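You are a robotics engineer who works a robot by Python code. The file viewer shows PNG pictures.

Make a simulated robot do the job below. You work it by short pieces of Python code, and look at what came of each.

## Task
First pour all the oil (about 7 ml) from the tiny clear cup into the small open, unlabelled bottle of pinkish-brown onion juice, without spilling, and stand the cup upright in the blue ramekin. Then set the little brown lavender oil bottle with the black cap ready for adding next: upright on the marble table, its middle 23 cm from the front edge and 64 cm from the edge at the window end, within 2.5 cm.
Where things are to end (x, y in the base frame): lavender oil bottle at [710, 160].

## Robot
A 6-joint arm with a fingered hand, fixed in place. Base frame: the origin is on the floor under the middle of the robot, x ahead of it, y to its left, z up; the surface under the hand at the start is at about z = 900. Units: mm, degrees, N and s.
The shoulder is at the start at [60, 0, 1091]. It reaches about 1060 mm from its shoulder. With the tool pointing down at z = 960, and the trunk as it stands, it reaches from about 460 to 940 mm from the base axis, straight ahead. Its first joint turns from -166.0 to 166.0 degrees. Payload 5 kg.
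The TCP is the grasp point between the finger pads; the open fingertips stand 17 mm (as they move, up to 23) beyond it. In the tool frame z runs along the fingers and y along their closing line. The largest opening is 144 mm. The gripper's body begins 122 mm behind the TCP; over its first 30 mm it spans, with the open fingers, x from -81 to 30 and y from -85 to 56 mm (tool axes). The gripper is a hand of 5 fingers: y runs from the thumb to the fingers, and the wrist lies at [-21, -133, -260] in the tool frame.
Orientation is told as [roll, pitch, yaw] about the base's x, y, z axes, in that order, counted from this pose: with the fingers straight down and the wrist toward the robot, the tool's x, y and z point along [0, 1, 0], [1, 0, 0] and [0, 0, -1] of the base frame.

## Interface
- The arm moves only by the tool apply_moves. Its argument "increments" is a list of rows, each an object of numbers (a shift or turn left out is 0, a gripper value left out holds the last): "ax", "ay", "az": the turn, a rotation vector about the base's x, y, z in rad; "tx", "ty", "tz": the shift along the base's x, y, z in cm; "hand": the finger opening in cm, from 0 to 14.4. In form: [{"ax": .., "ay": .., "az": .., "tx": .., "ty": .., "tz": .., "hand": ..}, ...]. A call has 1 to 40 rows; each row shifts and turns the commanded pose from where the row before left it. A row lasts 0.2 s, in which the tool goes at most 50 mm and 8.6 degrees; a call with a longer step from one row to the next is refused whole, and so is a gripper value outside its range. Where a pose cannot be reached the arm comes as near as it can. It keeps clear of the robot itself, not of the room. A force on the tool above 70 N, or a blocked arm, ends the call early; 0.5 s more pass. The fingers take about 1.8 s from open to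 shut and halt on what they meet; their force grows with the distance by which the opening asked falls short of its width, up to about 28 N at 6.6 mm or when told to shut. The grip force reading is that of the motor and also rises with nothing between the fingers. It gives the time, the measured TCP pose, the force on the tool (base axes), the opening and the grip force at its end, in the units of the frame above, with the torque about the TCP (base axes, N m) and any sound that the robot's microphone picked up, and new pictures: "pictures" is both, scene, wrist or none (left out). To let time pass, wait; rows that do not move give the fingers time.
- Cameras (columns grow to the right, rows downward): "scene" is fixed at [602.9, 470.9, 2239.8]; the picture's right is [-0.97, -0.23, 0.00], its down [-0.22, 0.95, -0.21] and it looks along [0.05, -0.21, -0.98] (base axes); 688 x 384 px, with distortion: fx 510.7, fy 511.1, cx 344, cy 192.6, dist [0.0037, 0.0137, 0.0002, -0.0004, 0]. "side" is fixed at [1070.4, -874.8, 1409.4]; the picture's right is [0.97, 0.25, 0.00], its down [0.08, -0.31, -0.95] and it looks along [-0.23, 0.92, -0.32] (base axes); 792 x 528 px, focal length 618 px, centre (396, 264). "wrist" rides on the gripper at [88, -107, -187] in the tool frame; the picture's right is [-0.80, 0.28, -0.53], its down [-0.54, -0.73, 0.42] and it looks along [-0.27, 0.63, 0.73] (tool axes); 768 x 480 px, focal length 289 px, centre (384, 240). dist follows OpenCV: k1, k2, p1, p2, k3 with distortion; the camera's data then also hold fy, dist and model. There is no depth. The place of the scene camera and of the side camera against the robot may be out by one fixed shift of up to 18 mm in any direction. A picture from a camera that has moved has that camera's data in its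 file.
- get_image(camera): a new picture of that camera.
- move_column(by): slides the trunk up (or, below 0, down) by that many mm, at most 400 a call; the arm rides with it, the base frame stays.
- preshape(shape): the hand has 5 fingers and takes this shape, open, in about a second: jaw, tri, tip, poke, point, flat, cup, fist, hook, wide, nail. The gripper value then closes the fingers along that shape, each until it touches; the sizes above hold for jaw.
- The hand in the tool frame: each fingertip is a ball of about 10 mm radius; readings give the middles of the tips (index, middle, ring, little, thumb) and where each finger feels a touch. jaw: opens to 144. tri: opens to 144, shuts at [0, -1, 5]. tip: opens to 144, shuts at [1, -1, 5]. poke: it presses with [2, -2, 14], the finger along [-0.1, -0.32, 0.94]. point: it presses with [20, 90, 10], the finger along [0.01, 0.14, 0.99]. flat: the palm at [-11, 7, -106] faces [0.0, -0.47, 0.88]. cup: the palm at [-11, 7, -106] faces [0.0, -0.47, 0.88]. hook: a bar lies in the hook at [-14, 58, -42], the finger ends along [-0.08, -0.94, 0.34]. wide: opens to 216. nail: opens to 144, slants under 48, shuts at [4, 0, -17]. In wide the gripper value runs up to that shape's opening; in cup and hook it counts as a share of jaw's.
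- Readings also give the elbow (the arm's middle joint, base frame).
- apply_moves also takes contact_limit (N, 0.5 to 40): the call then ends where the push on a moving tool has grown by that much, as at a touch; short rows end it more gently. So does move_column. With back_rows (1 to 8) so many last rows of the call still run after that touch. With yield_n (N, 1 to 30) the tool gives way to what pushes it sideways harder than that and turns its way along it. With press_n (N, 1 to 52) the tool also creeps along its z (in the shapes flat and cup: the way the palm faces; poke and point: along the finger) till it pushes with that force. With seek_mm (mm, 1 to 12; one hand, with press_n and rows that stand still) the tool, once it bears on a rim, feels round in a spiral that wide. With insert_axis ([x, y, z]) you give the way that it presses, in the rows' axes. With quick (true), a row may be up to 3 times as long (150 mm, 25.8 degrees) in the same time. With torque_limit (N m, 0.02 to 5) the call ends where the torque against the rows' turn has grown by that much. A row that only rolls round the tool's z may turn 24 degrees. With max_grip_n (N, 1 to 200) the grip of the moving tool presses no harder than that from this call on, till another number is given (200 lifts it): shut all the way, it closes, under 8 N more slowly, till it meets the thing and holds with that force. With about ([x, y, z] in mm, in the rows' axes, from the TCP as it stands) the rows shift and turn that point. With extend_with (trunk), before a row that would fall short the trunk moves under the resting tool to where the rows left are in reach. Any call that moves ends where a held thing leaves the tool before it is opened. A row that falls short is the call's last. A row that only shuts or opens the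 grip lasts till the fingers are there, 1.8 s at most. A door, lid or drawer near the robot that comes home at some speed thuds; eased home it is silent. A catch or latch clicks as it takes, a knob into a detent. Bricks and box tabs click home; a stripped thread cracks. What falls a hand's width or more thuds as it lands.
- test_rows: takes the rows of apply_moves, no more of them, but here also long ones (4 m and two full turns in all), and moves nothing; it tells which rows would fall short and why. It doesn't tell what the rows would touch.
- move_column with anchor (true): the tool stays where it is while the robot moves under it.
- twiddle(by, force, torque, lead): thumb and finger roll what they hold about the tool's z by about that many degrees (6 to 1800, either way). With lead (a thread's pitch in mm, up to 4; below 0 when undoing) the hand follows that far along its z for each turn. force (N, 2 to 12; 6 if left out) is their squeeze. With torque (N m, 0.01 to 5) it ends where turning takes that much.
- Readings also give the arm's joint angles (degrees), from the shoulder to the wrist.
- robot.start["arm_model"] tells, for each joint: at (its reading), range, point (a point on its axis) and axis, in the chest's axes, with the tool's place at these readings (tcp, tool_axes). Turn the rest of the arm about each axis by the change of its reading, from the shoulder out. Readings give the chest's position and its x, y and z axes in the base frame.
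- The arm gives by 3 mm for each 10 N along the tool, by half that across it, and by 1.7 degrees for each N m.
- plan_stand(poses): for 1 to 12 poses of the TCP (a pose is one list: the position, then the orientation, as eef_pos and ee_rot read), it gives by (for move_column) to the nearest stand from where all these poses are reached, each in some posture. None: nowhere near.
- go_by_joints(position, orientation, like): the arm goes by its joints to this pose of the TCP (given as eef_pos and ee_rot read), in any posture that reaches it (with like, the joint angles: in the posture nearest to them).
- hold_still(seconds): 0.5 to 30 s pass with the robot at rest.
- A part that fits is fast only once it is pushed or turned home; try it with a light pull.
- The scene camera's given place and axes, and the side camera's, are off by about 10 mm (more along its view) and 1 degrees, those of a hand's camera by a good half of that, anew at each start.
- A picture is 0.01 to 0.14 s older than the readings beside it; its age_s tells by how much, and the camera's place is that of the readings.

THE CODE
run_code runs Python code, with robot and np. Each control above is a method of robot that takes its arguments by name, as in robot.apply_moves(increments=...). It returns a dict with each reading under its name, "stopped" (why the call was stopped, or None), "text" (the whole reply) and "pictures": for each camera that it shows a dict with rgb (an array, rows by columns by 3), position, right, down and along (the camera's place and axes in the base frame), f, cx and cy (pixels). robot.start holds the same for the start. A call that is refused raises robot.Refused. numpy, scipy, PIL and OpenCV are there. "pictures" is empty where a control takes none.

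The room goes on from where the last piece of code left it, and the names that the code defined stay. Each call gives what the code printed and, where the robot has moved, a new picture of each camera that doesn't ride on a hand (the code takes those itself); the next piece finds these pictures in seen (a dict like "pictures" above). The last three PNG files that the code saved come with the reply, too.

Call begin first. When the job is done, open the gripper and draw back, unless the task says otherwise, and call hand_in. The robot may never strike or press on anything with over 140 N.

Request:
begin()

```text
The code runs in /workdir/runs/start0.
clock: 0.0
eef_pos: [613.3, 37.3, 1287.7]
ee_rot: [0.0, 0.0, 0.0]
contact_force: [-0.3, -0.2, 0.8]
torque: [0.0, -0.02, 0.01]
grip_width: 143.7
grasp_force: 0.1
shape: jaw
fingertips: [[8.9, 81.4, 4.8], [-16.0, 82.5, 5.8], [-39.1, 83.5, 0.3], [-60.4, 79.8, -26.8], [-0.3, -82.2, 2.7]]
joint angles: [-2.0, -3.1, 0.0, 84.3, -21.6, 72.8, -18.0]
elbow: [77.2, 1.1, 1447.3]
trunk travel left (down, up): [-500.0, 90.0]
chest position: [0.8, -0.4, 1091.2]
chest axes: [[1.0, 0.0004, -0.0007], [-0.0004, 1.0, -0.0005], [0.0007, 0.0005, 1.0]]
at 0 s; pictures: scene, side
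```

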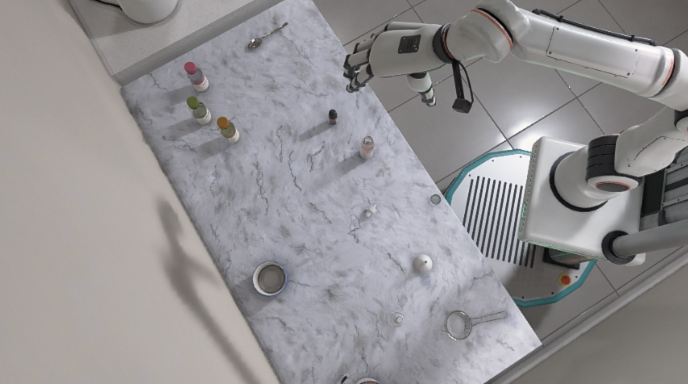

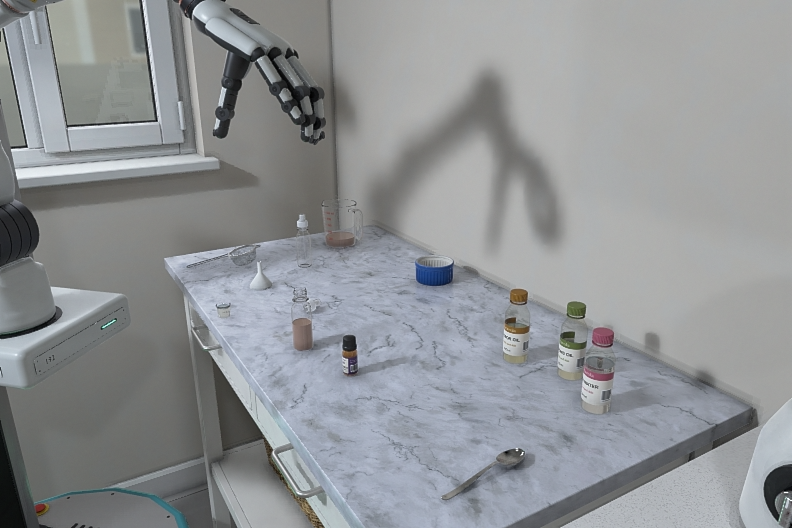

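```python
from PIL import Image
import cv2, time
print(robot.start.keys())
print(robot.start['arm_model'])
print(robot.start['text'])
for k,v in robot.start['pictures'].items():
    print(k,{a:b for a,b in v.items() if a!='rgb'})
def crop(rgb,x0,y0,x1,y1,s,name):
    im=Image.fromarray(rgb[y0:y1,x0:x1]).resize(((x1-x0)*s,(y1-y0)*s),Image.BICUBIC); im.save(name)
P=robot.start['pictures']
crop(P['side']['rgb'],160,180,480,400,4,'a.png')
crop(P['scene']['rgb'],230,80,530,384,4,'b.png')
w=robot.get_image(camera='wrist')
print(w.keys())
```

```text
dict_keys(['stopped', 'text', 'clock', 'eef_pos', 'ee_rot', 'contact_force', 'torque', 'grip_width', 'grasp_force', 'shape', 'fingertips', 'joint angles', 'elbow', 'trunk travel left (down, up)', 'chest position', 'chest axes', 'pictures', 'arm_model'])
{'at': [-2.04, -3.12, 0.0, 84.27, -21.63, 72.84, -17.99], 'range': [[-164.0, 164.0], [-84.0, 118.0], [0.0, 0.0], [2.0, 147.0], [-164.0, 164.0], [-164.0, 164.0], [-172.0, 172.0]], 'point': [[59.3, -0.4, -171.3], [59.2, -0.5, 0.3], [53.4, -0.8, 106.2], [78.8, 0.0, 355.6], [202.4, 4.4, 414.6], [477.8, 14.2, 457.7], [520.0, 14.2, 401.9]], 'axis': [[0.0007, 0.0005, -1.0], [-0.0356, 0.9994, 0.0004], [0.0, 0.0, 0.0], [-0.0356, 0.9994, 0.0004], [0.9874, 0.0351, 0.1546], [0.5145, 0.8239, -0.2376], [0.6024, 0.0007, -0.7982]], 'slides': [False, False, False, False, False, False, False], 'tcp': [611.3, 35.7, 197.6], 'tool_axes': [[-0.0003, 1.0, 0.0006], [1.0, 0.0003, 0.0008], [0.0008, 0.0006, -1.0]]}
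clock: 0.0
eef_pos: [613.3, 37.3, 1287.7]
ee_rot: [0.0, 0.0, 0.0]
contact_force: [-0.3, -0.2, 0.8]
torque: [0.0, -0.02, 0.01]
grip_width: 143.7
grasp_force: 0.1
shape: jaw
fingertips: [[8.9, 81.4, 4.8], [-16.0, 82.5, 5.8], [-39.1, 83.5, 0.3], [-60.4, 79.8, -26.8], [-0.3, -82.2, 2.7]]
joint angles: [-2.0, -3.1, 0.0, 84.3, -21.6, 72.8, -18.0]
elbow: [77.2, 1.1, 1447.3]
trunk travel left (down, up): [-500.0, 90.0]
chest position: [0.8, -0.4, 1091.2]
chest axes: [[1.0, 0.0004, -0.0007], [-0.0004, 1.0, -0.0005], [0.0007, 0.0005, 1.0]]
scene {'position': array([ 602.9,  470.9, 2239.8]), 'right': array([-0.9735, -0.2286,  0.    ]), 'down': array([-0.2234,  0.9517, -0.2107]), 'along': array([ 0.0482, -0.2052, -0.9775]), 'f': 510.7, 'cx': 344.0, 'cy': 192.6, 'fy': 511.1, 'dist': array([ 0.0037,  0.0137,  0.0002, -0.0004,  0.    ]), 'model': 'radial', 'age_s': 0.04}
wrist {'position': array([ 504. ,  123.7, 1474. ]), 'right': array([ 0.2846, -0.7957,  0.5347]), 'down': array([-0.7257, -0.5434, -0.4222]), 'along': array([ 0.6264, -0.2678, -0.7321]), 'f': 289.0, 'cx': 384.0, 'cy': 240.0, 'age_s': 0.04}
side {'position': array([1070.4, -874.8, 1409.4]), 'right': array([0.9687, 0.2481, 0.    ]), 'down': array([ 0.0806, -0.3145, -0.9458]), 'along': array([-0.2347,  0.9163, -0.3246]), 'f': 618.3, 'cx': 396.0, 'cy': 264.0, 'age_s': 0.045}
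dict_keys(['stopped', 'text', 'taken', 'pictures'])
at 0 s; pictures: a.png, b.png
```

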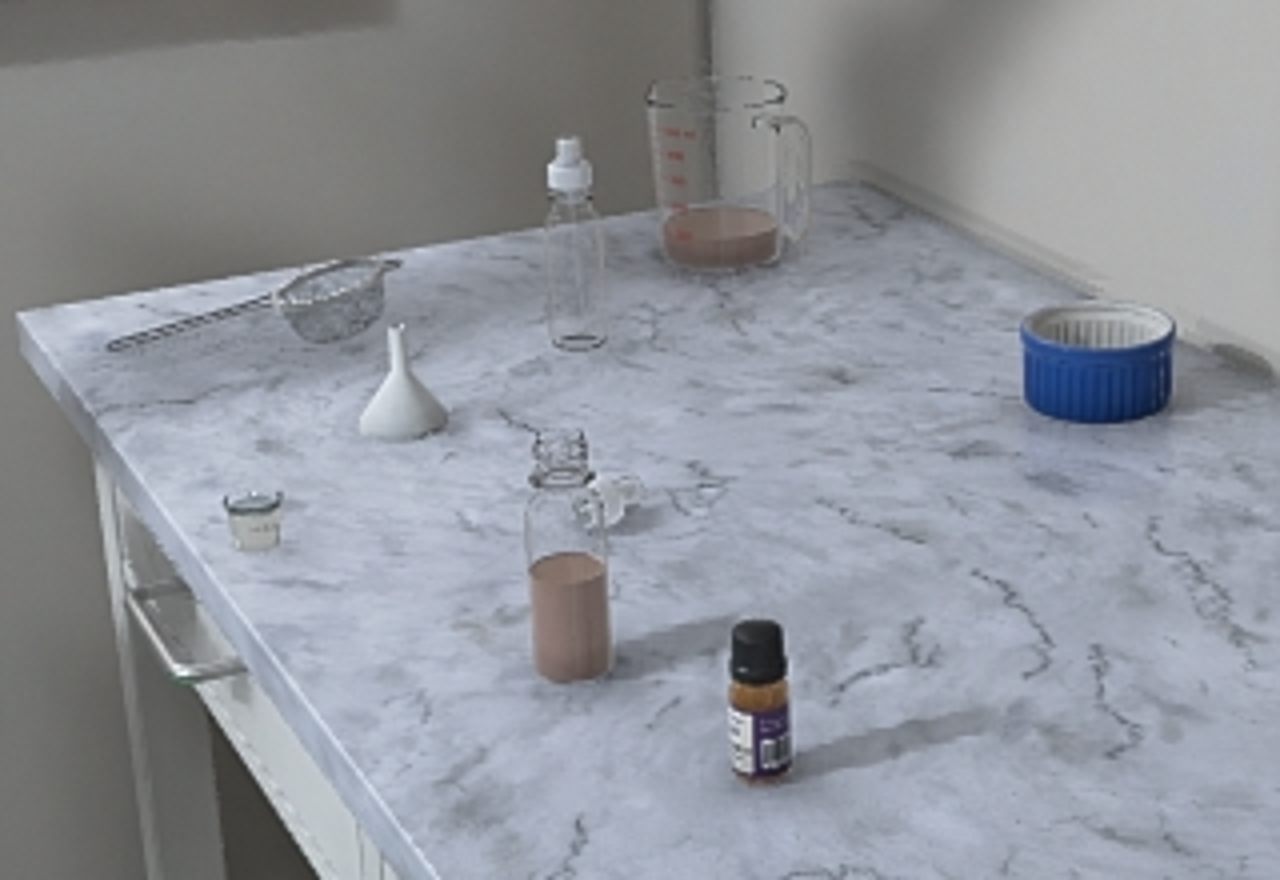

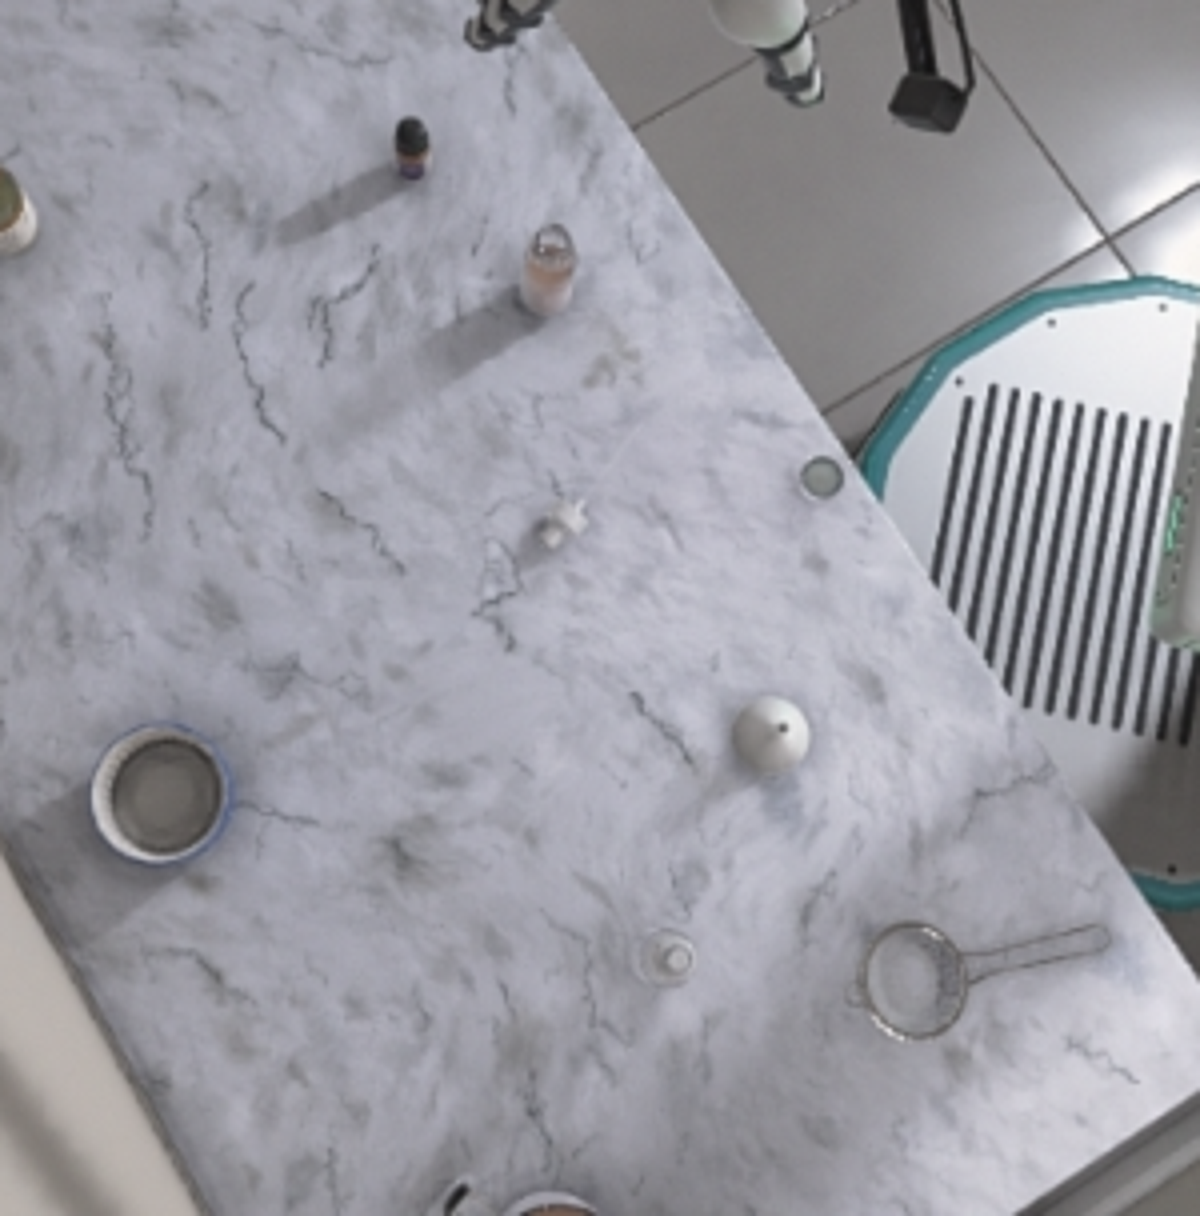

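```python
from scipy.spatial.transform import Rotation as Rot
np.set_printoptions(precision=2,suppress=True,linewidth=150)
def ray(c,u,v):
    fy=c.get('fy',c['f'])
    x=(u-c['cx'])/c['f']; y=(v-c['cy'])/fy
    if 'dist' in c:
        p=cv2.undistortPoints(np.array([[[u,v]]],float),np.array([[c['f'],0,c['cx']],[0,fy,c['cy']],[0,0,1]]),np.array(c['dist']))[0,0]; x,y=p
    d=np.array(c['along'])+x*np.array(c['right'])+y*np.array(c['down'])
    return np.array(c['position'],float),d/np.linalg.norm(d)
def onz(c,u,v,z):
    o,d=ray(c,u,v); return o+d*(z-o[2])/d[2]
def proj(c,p):
    q=np.array(p,float)-c['position']; z=q@c['along']
    return np.stack([c['cx']+c['f']*(q@c['right'])/z, c['cy']+c.get('fy',c['f'])*(q@c['down'])/z],-1)
def tri(obs):
    A=np.zeros((3,3));b=np.zeros(3);rs=[]
    for c,u,v in obs:
        o,d=ray(c,u,v);M=np.eye(3)-np.outer(d,d);A+=M;b+=M@o;rs.append((o,M))
    p=np.linalg.solve(A,b);return p,[round(float(np.linalg.norm(M@(p-o))),1) for o,M in rs]
S,D=P['scene'],P['side']
def sc(u,v): return (S,230+u/4,80+v/4)
def sd(u,v): return (D,160+u/4,180+v/4)
for n,a,b in [('cuptop',(822,477),(253,499)),('bottletop',(552,240),(559,438)),('lavtop',(412,130),(757,628)),('ramtop',(161,794),(1098,326)),('funneltip',(783,728),(397,327)),('spray',(676,957),(568,141))]:
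    print(n,tri([sc(*a),sd(*b)]))
for n,u,v in [('cup',255,543),('bot',572,668),('lav',762,772),('ram',1098,400)]:
    print(n,onz(*sd(u,v),900))
print('corner',tri([(S,542,345),sd(18,313)]),tri([(S,121,87),(D,755,408)]))
for u,v in [(542,345),(121,87),(372,88),(280,380)]: print(onz(S,u,v,900))
Image.fromarray(w['pictures']['wrist']['rgb']).resize((1536,960),Image.BICUBIC).save('a.png')
```

```text
cuptop (array([435.92, 160.58, 924.65]), [6.9, 6.9])
bottletop (array([ 643.34,   70.81, 1011.28]), [8.4, 8.4])
lavtop (array([754.33,   2.21, 963.05]), [11.2, 11.2])
ramtop (array([808.1 , 458.06, 948.38]), [12.6, 12.6])
funneltip (array([434.29, 330.88, 960.62]), [7.4, 7.4])
spray (array([ 479.17,  480.74, 1034.2 ]), [7.9, 7.9])
cup [442.33 160.83 900.  ]
bot [653.48  69.14 900.  ]
lav [767.9   -1.22 900.  ]
ram [818.97 473.01 900.  ]
corner (array([ 98.49, 459.88, 900.  ]), [5.0, 5.0]) (array([1371.08,   33.35,  898.33]), [20.6, 20.6])
[ 93.79 457.5  900.  ]
[1346.62   37.85  900.  ]
[ 661.02 -120.59  900.  ]
[714.93 689.32 900.  ]
at 0 s; pictures: a.png
```

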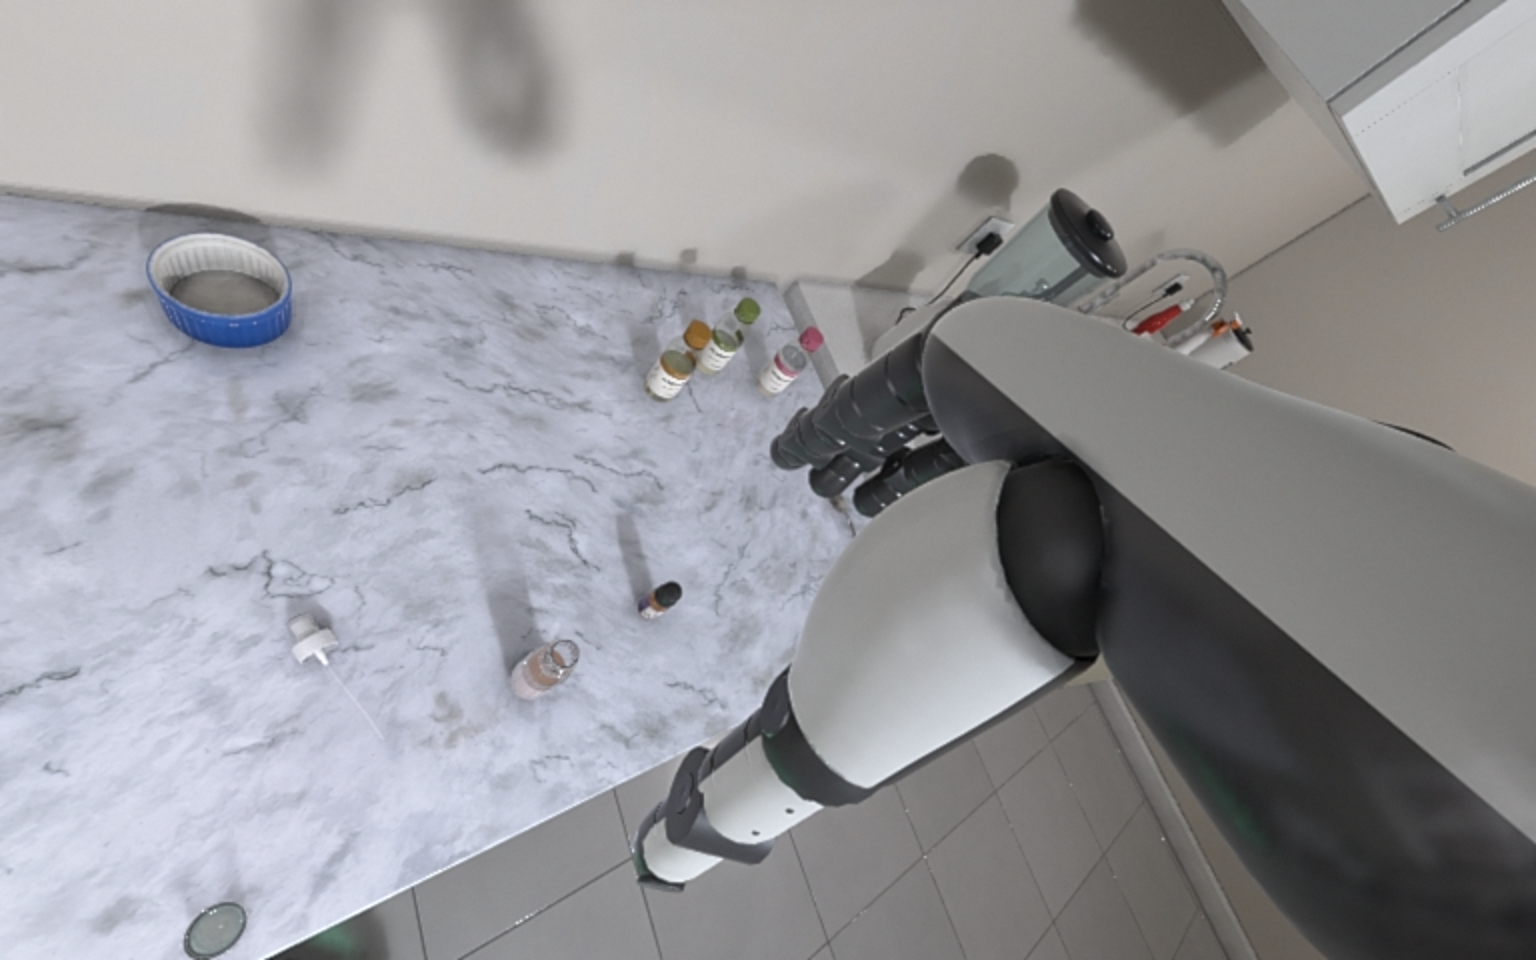

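```python
R0=np.array([[0,1,0],[1,0,0],[0,0,-1.]]).T
def Rof(e): return Rot.from_euler('xyz',e,degrees=True).as_matrix()@R0
def eof(R): return Rot.from_matrix(R@R0.T).as_euler('xyz',degrees=True)
def Rv(ax,deg): 
    ax=np.array(ax,float); return Rot.from_rotvec(ax/np.linalg.norm(ax)*np.radians(deg)).as_matrix()
st=dict(robot.start)
def upd(r):
    global st
    st={k:v for k,v in r.items() if k!='pictures'}; return r
def cur(): return np.array(st['eef_pos'],float),Rof(st['ee_rot'])
def show(r=None):
    r=r or st
    print('t',r['clock'],'pos',r['eef_pos'],'rot',r['ee_rot'],'F',r['contact_force'],'w',r['grip_width'],'gf',r['grasp_force'],'q',r['joint angles'],'stop',r['stopped'])
def mkrow(dp,dR):
    a=Rot.from_matrix(dR).as_rotvec()
    return dict(tx=float(dp[0]/10),ty=float(dp[1]/10),tz=float(dp[2]/10),ax=float(a[0]),ay=float(a[1]),az=float(a[2]))
def rows_to(p0,Ra,p1,Rb,mm=30,deg=6,ease=False):
    dp=np.array(p1,float)-p0; a=Rot.from_matrix(Rb@Ra.T).as_rotvec()
    n=max(1,int(np.ceil(max(np.linalg.norm(dp)/mm,np.degrees(np.linalg.norm(a))/deg)*(1.58 if ease else 1))))
    s=np.linspace(0,1,n+1)
    if ease: s=(1-np.cos(np.pi*s))/2
    return [mkrow(dp*d,Rot.from_rotvec(a*d).as_matrix()) for d in np.diff(s)]
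def run(rows,**kw):
    for i in range(0,len(rows),40):
        r=upd(robot.apply_moves(increments=rows[i:i+40],**kw))
        if r['stopped']: print('STOPPED',r['text']); break
    return r
def goto(p,R=None,mm=30,deg=6,ease=False,**kw):
    p0,Ra=cur(); 
    return run(rows_to(p0,Ra,p,Ra if R is None else R,mm,deg,ease),**kw)
def img(cam): return robot.get_image(camera=cam)['pictures'][cam]
AM=robot.start['arm_model']
JI=[0,1,3,4,5,6]
def fk(q,chest=None,pts=False):
    chest=np.array(st['chest position'] if chest is None else chest)
    R=np.eye(3);t=np.zeros(3);L=[]
    for k,i in enumerate(JI):
        pt=np.array(AM['point'][i]);L.append(R@pt+t+chest)
        Rj=Rv(AM['axis'][i],q[k]-AM['at'][i]); t=R@(pt-Rj@pt)+t; R=R@Rj
    out=(R@np.array(AM['tcp'])+t+chest,R@np.array(AM['tool_axes']).T)
    return out+(np.array(L),) if pts else out
from scipy.optimize import least_squares
LO=np.array([AM['range'][i][0] for i in JI]);HI=np.array([AM['range'][i][1] for i in JI])
def qcur(): return np.array(st['joint angles'])[JI]
def ik(p,R,q0=None,chest=None):
    q0=np.clip(qcur() if q0 is None else q0,LO+.01,HI-.01)
    def f(q):
        a,b=fk(q,chest); return np.r_[a-p,300*Rot.from_matrix(b@R.T).as_rotvec()]
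    s=least_squares(f,q0,bounds=(LO,HI),max_nfev=60); return s.x,np.linalg.norm(s.fun)
print(fk(qcur()))
r=upd(robot.preshape(shape='tip')); print(r['text'])
r=run([dict(hand=3.0)]); print(r['text'])
c=img('side'); crop(c['rgb'],130,0,400,200,5,'a.png')
c=img('wrist'); Image.fromarray(c['rgb']).resize((1536,960),Image.BICUBIC).save('b.png')
```

```text
(array([ 612.25,   34.98, 1288.4 ]), array([[ 0.,  1.,  0.],
       [ 1., -0.,  0.],
       [ 0.,  0., -1.]]))
clock: 0.9
eef_pos: [613.2, 36.9, 1287.6]
ee_rot: [-0.1, 0.1, 0.0]
contact_force: [0.6, 0.4, -0.6]
torque: [0.0, -0.02, -0.03]
grip_width: 140.1
grasp_force: 0.0
shape: tip
fingertips: [[0.0, 75.6, 5.5], [-12.8, -4.6, -60.4], [-36.5, -9.3, -75.7], [-51.9, -13.0, -80.6], [-0.3, -82.2, 2.7]]
joint angles: [-2.1, -3.1, 0.0, 84.3, -21.7, 72.9, -17.9]
elbow: [77.2, 1.1, 1447.3]
trunk travel left (down, up): [-500.0, 90.0]
chest position: [0.7, -0.4, 1091.2]
chest axes: [[1.0, 0.0, -0.0007], [0.0, 1.0, -0.0005], [0.0007, 0.0005, 1.0]]
clock: 4.2
eef_pos: [611.9, 36.4, 1288.0]
ee_rot: [0.0, 0.1, 0.0]
contact_force: [-0.2, 0.2, 0.1]
mean force: [0.08, 0.07, 0.11]
torque: [0.01, 0.0, -0.01]
grip_width: 27.8
grasp_force: 0.0
shape: tip
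fingertips: [[1.6, 23.7, 6.2], [-11.5, -4.4, -67.2], [-35.0, -10.3, -79.2], [-50.3, -12.1, -89.3], [-0.3, -27.6, 4.9]]
joint angles: [-1.9, -3.2, 0.0, 84.3, -21.6, 72.9, -18.2]
elbow: [79.9, 1.9, 1445.4]
joints allow a turn about the tool's z of: [90.0, -90.0]
trunk travel left (down, up): [-500.0, 90.0]
chest position: [0.8, -0.4, 1091.2]
chest axes: [[1.0, 0.0, -0.0007], [0.0, 1.0, -0.0005], [0.0007, 0.0005, 1.0]]
at 4 s; pictures: scene, side, a.png, b.png
```

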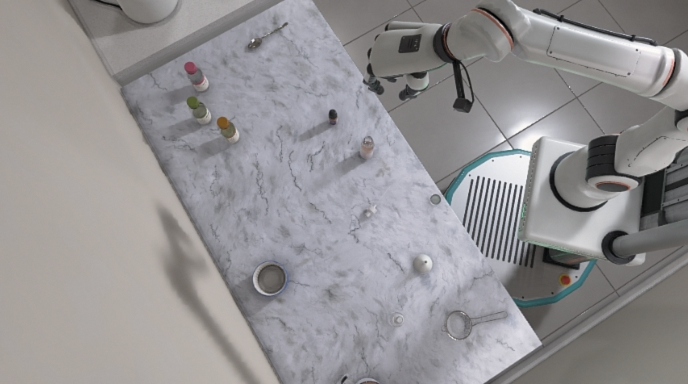

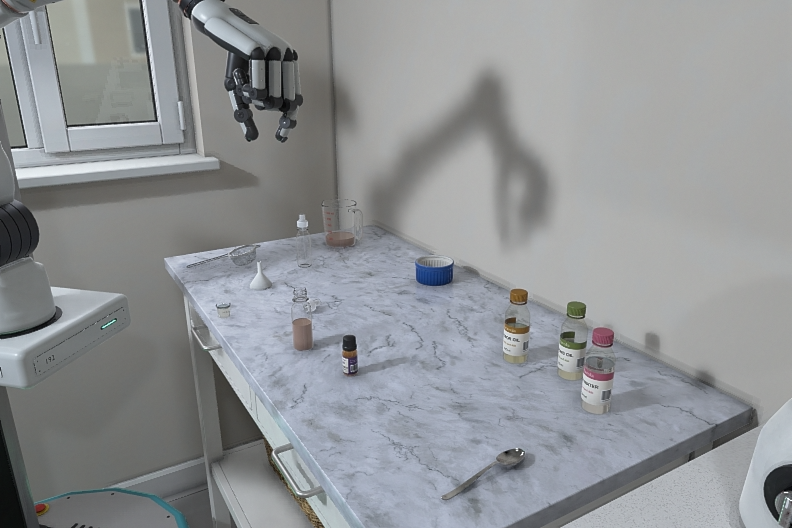

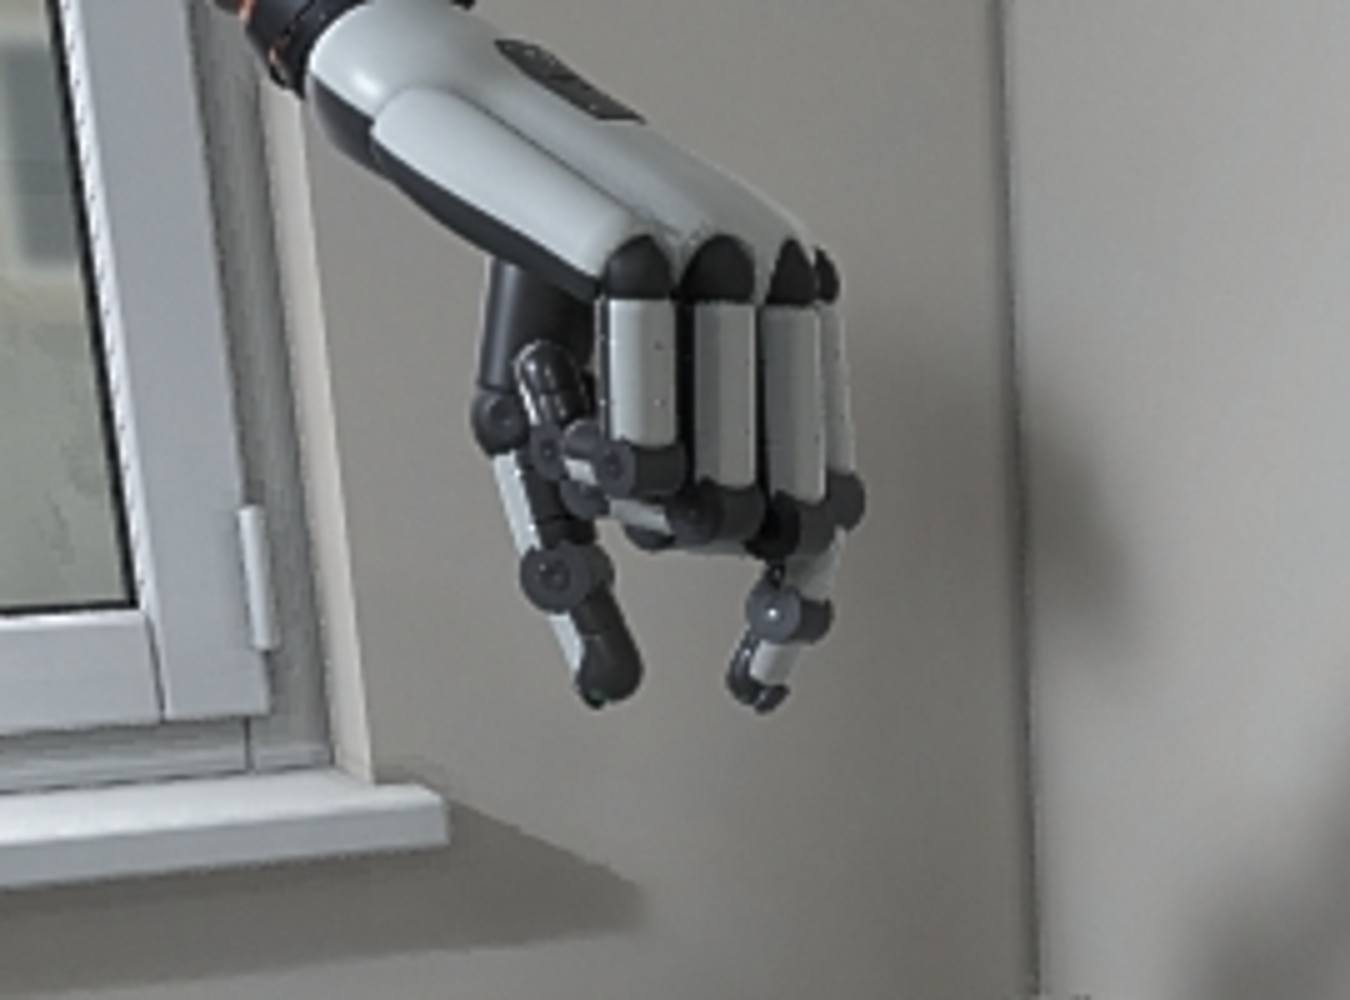

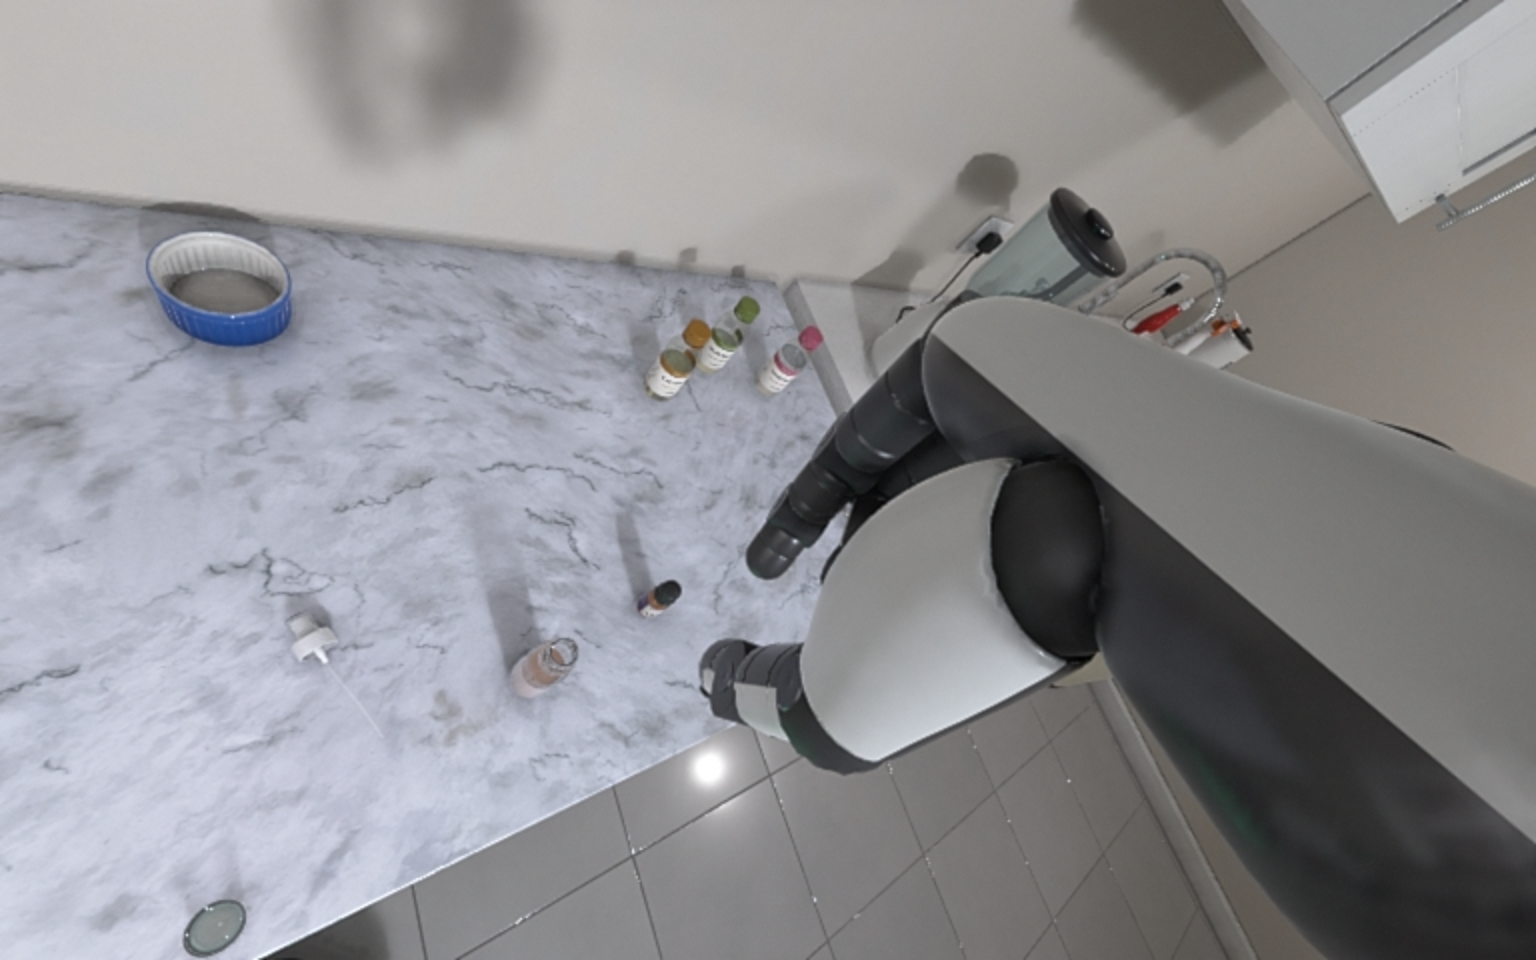

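```python
V=[]
def snap(tag=''):
    c=img('wrist'); p,R=cur(); c=dict(c); c['p']=p;c['R']=R;c['tag']=tag; V.append(c); return c
snap('start')
poses=[([600,37,1130],[0,0,0]),([560,-20,1100],[0,15,0]),([520,60,1080],[0,20,-20]),([500,120,1080],[-15,10,20]),([560,160,1100],[0,0,45]),([680,200,1120],[15,10,30]),([760,300,1080],[0,10,10]),([760,120,1110],[-25,0,0]),([720,-20,1100],[20,0,0])]
q=qcur()
for p,e in poses:
    q,err=ik(np.array(p),Rof(e),q); print(p,e,q,round(err,2),fk(q,pts=True)[2][[2,4,5]].round().tolist())
rows=[];p0,Ra=cur()
for p,e in poses:
    rows+=rows_to(p0,Ra,p,Rof(e),1000,180);p0,Ra=np.array(p,float),Rof(e)
print(robot.test_rows(increments=rows)['text'])
```

```text
[600, 37, 1130] [0, 0, 0] [ -2.36  -6.45 109.92 -14.26  46.09  -8.42] 0.0 [[59.0, -1.0, 1447.0], [467.0, 16.0, 1390.0], [509.0, 16.0, 1334.0]]
[560, -20, 1100] [0, 15, 0] [  5.24  -1.   104.86 -14.85  63.59 -23.49] 0.0 [[93.0, -4.0, 1446.0], [499.0, -41.0, 1386.0], [525.0, -41.0, 1321.0]]
[520, 60, 1080] [0, 20, -20] [ -7.27  -3.52 109.76 -28.06  69.22  11.87] 0.0 [[77.0, 1.0, 1447.0], [479.0, 52.0, 1370.0], [498.0, 45.0, 1303.0]]
[500, 120, 1080] [-15, 10, 20] [-21.55 -11.75 119.81 -31.92  53.34  -9.23] 0.0 [[28.0, -13.0, 1446.0], [403.0, 134.0, 1356.0], [438.0, 132.0, 1296.0]]
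[560, 160, 1100] [0, 0, 45] [ -7.01  -2.89 110.49  16.66  53.79 -68.73] 0.0 [[81.0, 1.0, 1447.0], [481.0, 51.0, 1360.0], [511.0, 80.0, 1304.0]]
[680, 200, 1120] [15, 10, 30] [ -7.82  24.27  72.99   3.34  74.35 -44.06] 0.0 [[239.0, 24.0, 1398.0], [647.0, 80.0, 1385.0], [668.0, 108.0, 1325.0]]
[760, 300, 1080] [0, 10, 10] [-23.18  41.15  50.57 -27.09  73.13  -5.41] 0.0 [[301.0, 102.0, 1332.0], [679.0, 264.0, 1359.0], [710.0, 270.0, 1297.0]]
[760, 120, 1110] [-25, 0, 0] [-20.48  26.81  73.53 -57.45  64.93  10.43] 0.0 [[242.0, 67.0, 1390.0], [627.0, 211.0, 1355.0], [669.0, 187.0, 1304.0]]
[720, -20, 1100] [20, 0, 0] [ 13.65  16.57  90.41  22.12  51.54 -40.12] 0.0 [[194.0, -34.0, 1419.0], [587.0, -129.0, 1337.0], [629.0, -110.0, 1285.0]]
every row is in reach
fingertips at the last pose, as now bent (base frame): [[744.0, -17.0, 1095.0], [715.0, -54.0, 1159.0], [710.0, -80.0, 1162.0], [708.0, -98.0, 1165.0], [693.0, -18.0, 1095.0]]
at 4 s; pictures: scene, side
```

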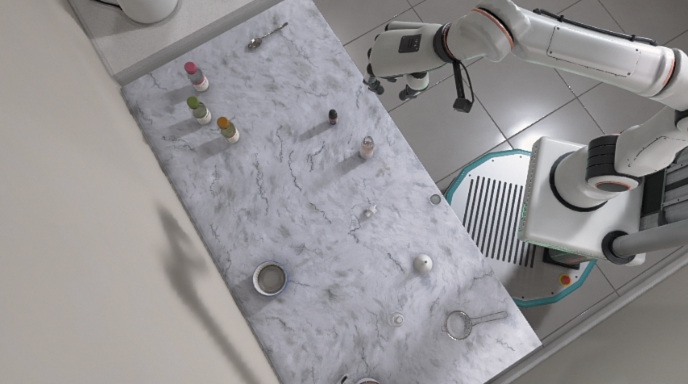

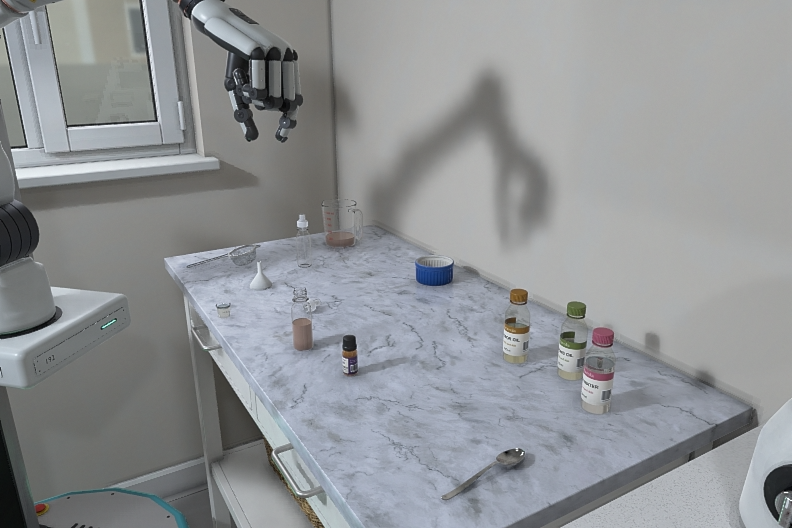

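```python
SV=[]
for p,e in poses:
    r=goto(p,Rof(e),mm=35,deg=7)
    if r['stopped']: break
    upd(robot.hold_still(seconds=0.6)); show()
    c=snap(str(p)); c['side']=img('side')['rgb']; c['scene']=img('scene')['rgb']; c['tips']=np.array(st['fingertips'])
def mosaic(ims,n,name):
    while len(ims)%n: ims=ims+[np.zeros_like(ims[0])]
    Image.fromarray(np.vstack([np.hstack(ims[i:i+n]) for i in range(0,len(ims),n)])).save(name)
mosaic([c['rgb'] for c in V[1:5]],2,'a.png'); mosaic([c['rgb'] for c in V[5:]],2,'b.png')
```

```text
t 6.3 pos [599.6, 36.7, 1130.4] rot [0.0, 0.1, 0.0] F [1.0, -0.7, 0.6] w 27.8 gf 0.0 q [-2.2, -6.7, 0.0, 109.9, -14.1, 46.4, -8.9] stop None
t 8.0 pos [559.5, -20.4, 1099.8] rot [-0.2, 14.8, -0.1] F [-0.2, 0.5, 0.2] w 27.8 gf 0.2 q [5.5, -1.3, 0.0, 105.2, -14.6, 63.2, -23.6] stop None
t 9.5 pos [520.7, 60.0, 1080.2] rot [0.0, 19.8, -20.1] F [0.2, 0.5, 0.0] w 27.8 gf 0.1 q [-7.1, -3.8, 0.0, 109.8, -28.0, 69.1, 11.8] stop None
t 11.9 pos [498.4, 120.5, 1079.7] rot [-14.8, 10.2, 20.0] F [0.8, -0.2, -0.5] w 27.8 gf 0.0 q [-21.3, -12.0, 0.0, 119.7, -31.3, 53.8, -10.1] stop None
t 14.0 pos [563.3, 159.8, 1100.7] rot [0.0, -0.2, 45.2] F [0.5, 0.2, -0.1] w 27.8 gf 0.1 q [-6.6, -3.0, 0.0, 110.4, 17.1, 54.0, -69.6] stop None
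t 15.8 pos [678.0, 201.2, 1119.5] rot [14.7, 10.4, 29.8] F [-0.2, -1.4, -0.4] w 27.9 gf 0.0 q [-7.8, 23.4, 0.0, 73.9, 3.0, 74.2, -43.8] stop None
t 17.6 pos [760.0, 299.8, 1079.4] rot [0.4, 9.9, 10.3] F [0.4, 0.0, -0.1] w 27.9 gf 0.1 q [-22.8, 40.0, 0.0, 52.3, -26.1, 72.0, -5.5] stop None
t 19.8 pos [760.3, 119.0, 1110.1] rot [-25.2, 0.2, -0.3] F [0.5, 0.1, -0.1] w 27.9 gf 0.0 q [-20.5, 26.6, 0.0, 73.4, -57.6, 65.5, 10.2] stop None
t 22.9 pos [719.3, -19.1, 1100.8] rot [20.0, -0.4, 0.3] F [0.5, 0.4, -0.2] w 27.9 gf 0.2 q [13.9, 16.1, 0.0, 90.9, 22.6, 51.5, -40.9] stop None
at 23 s; pictures: scene, side, a.png, b.png
```

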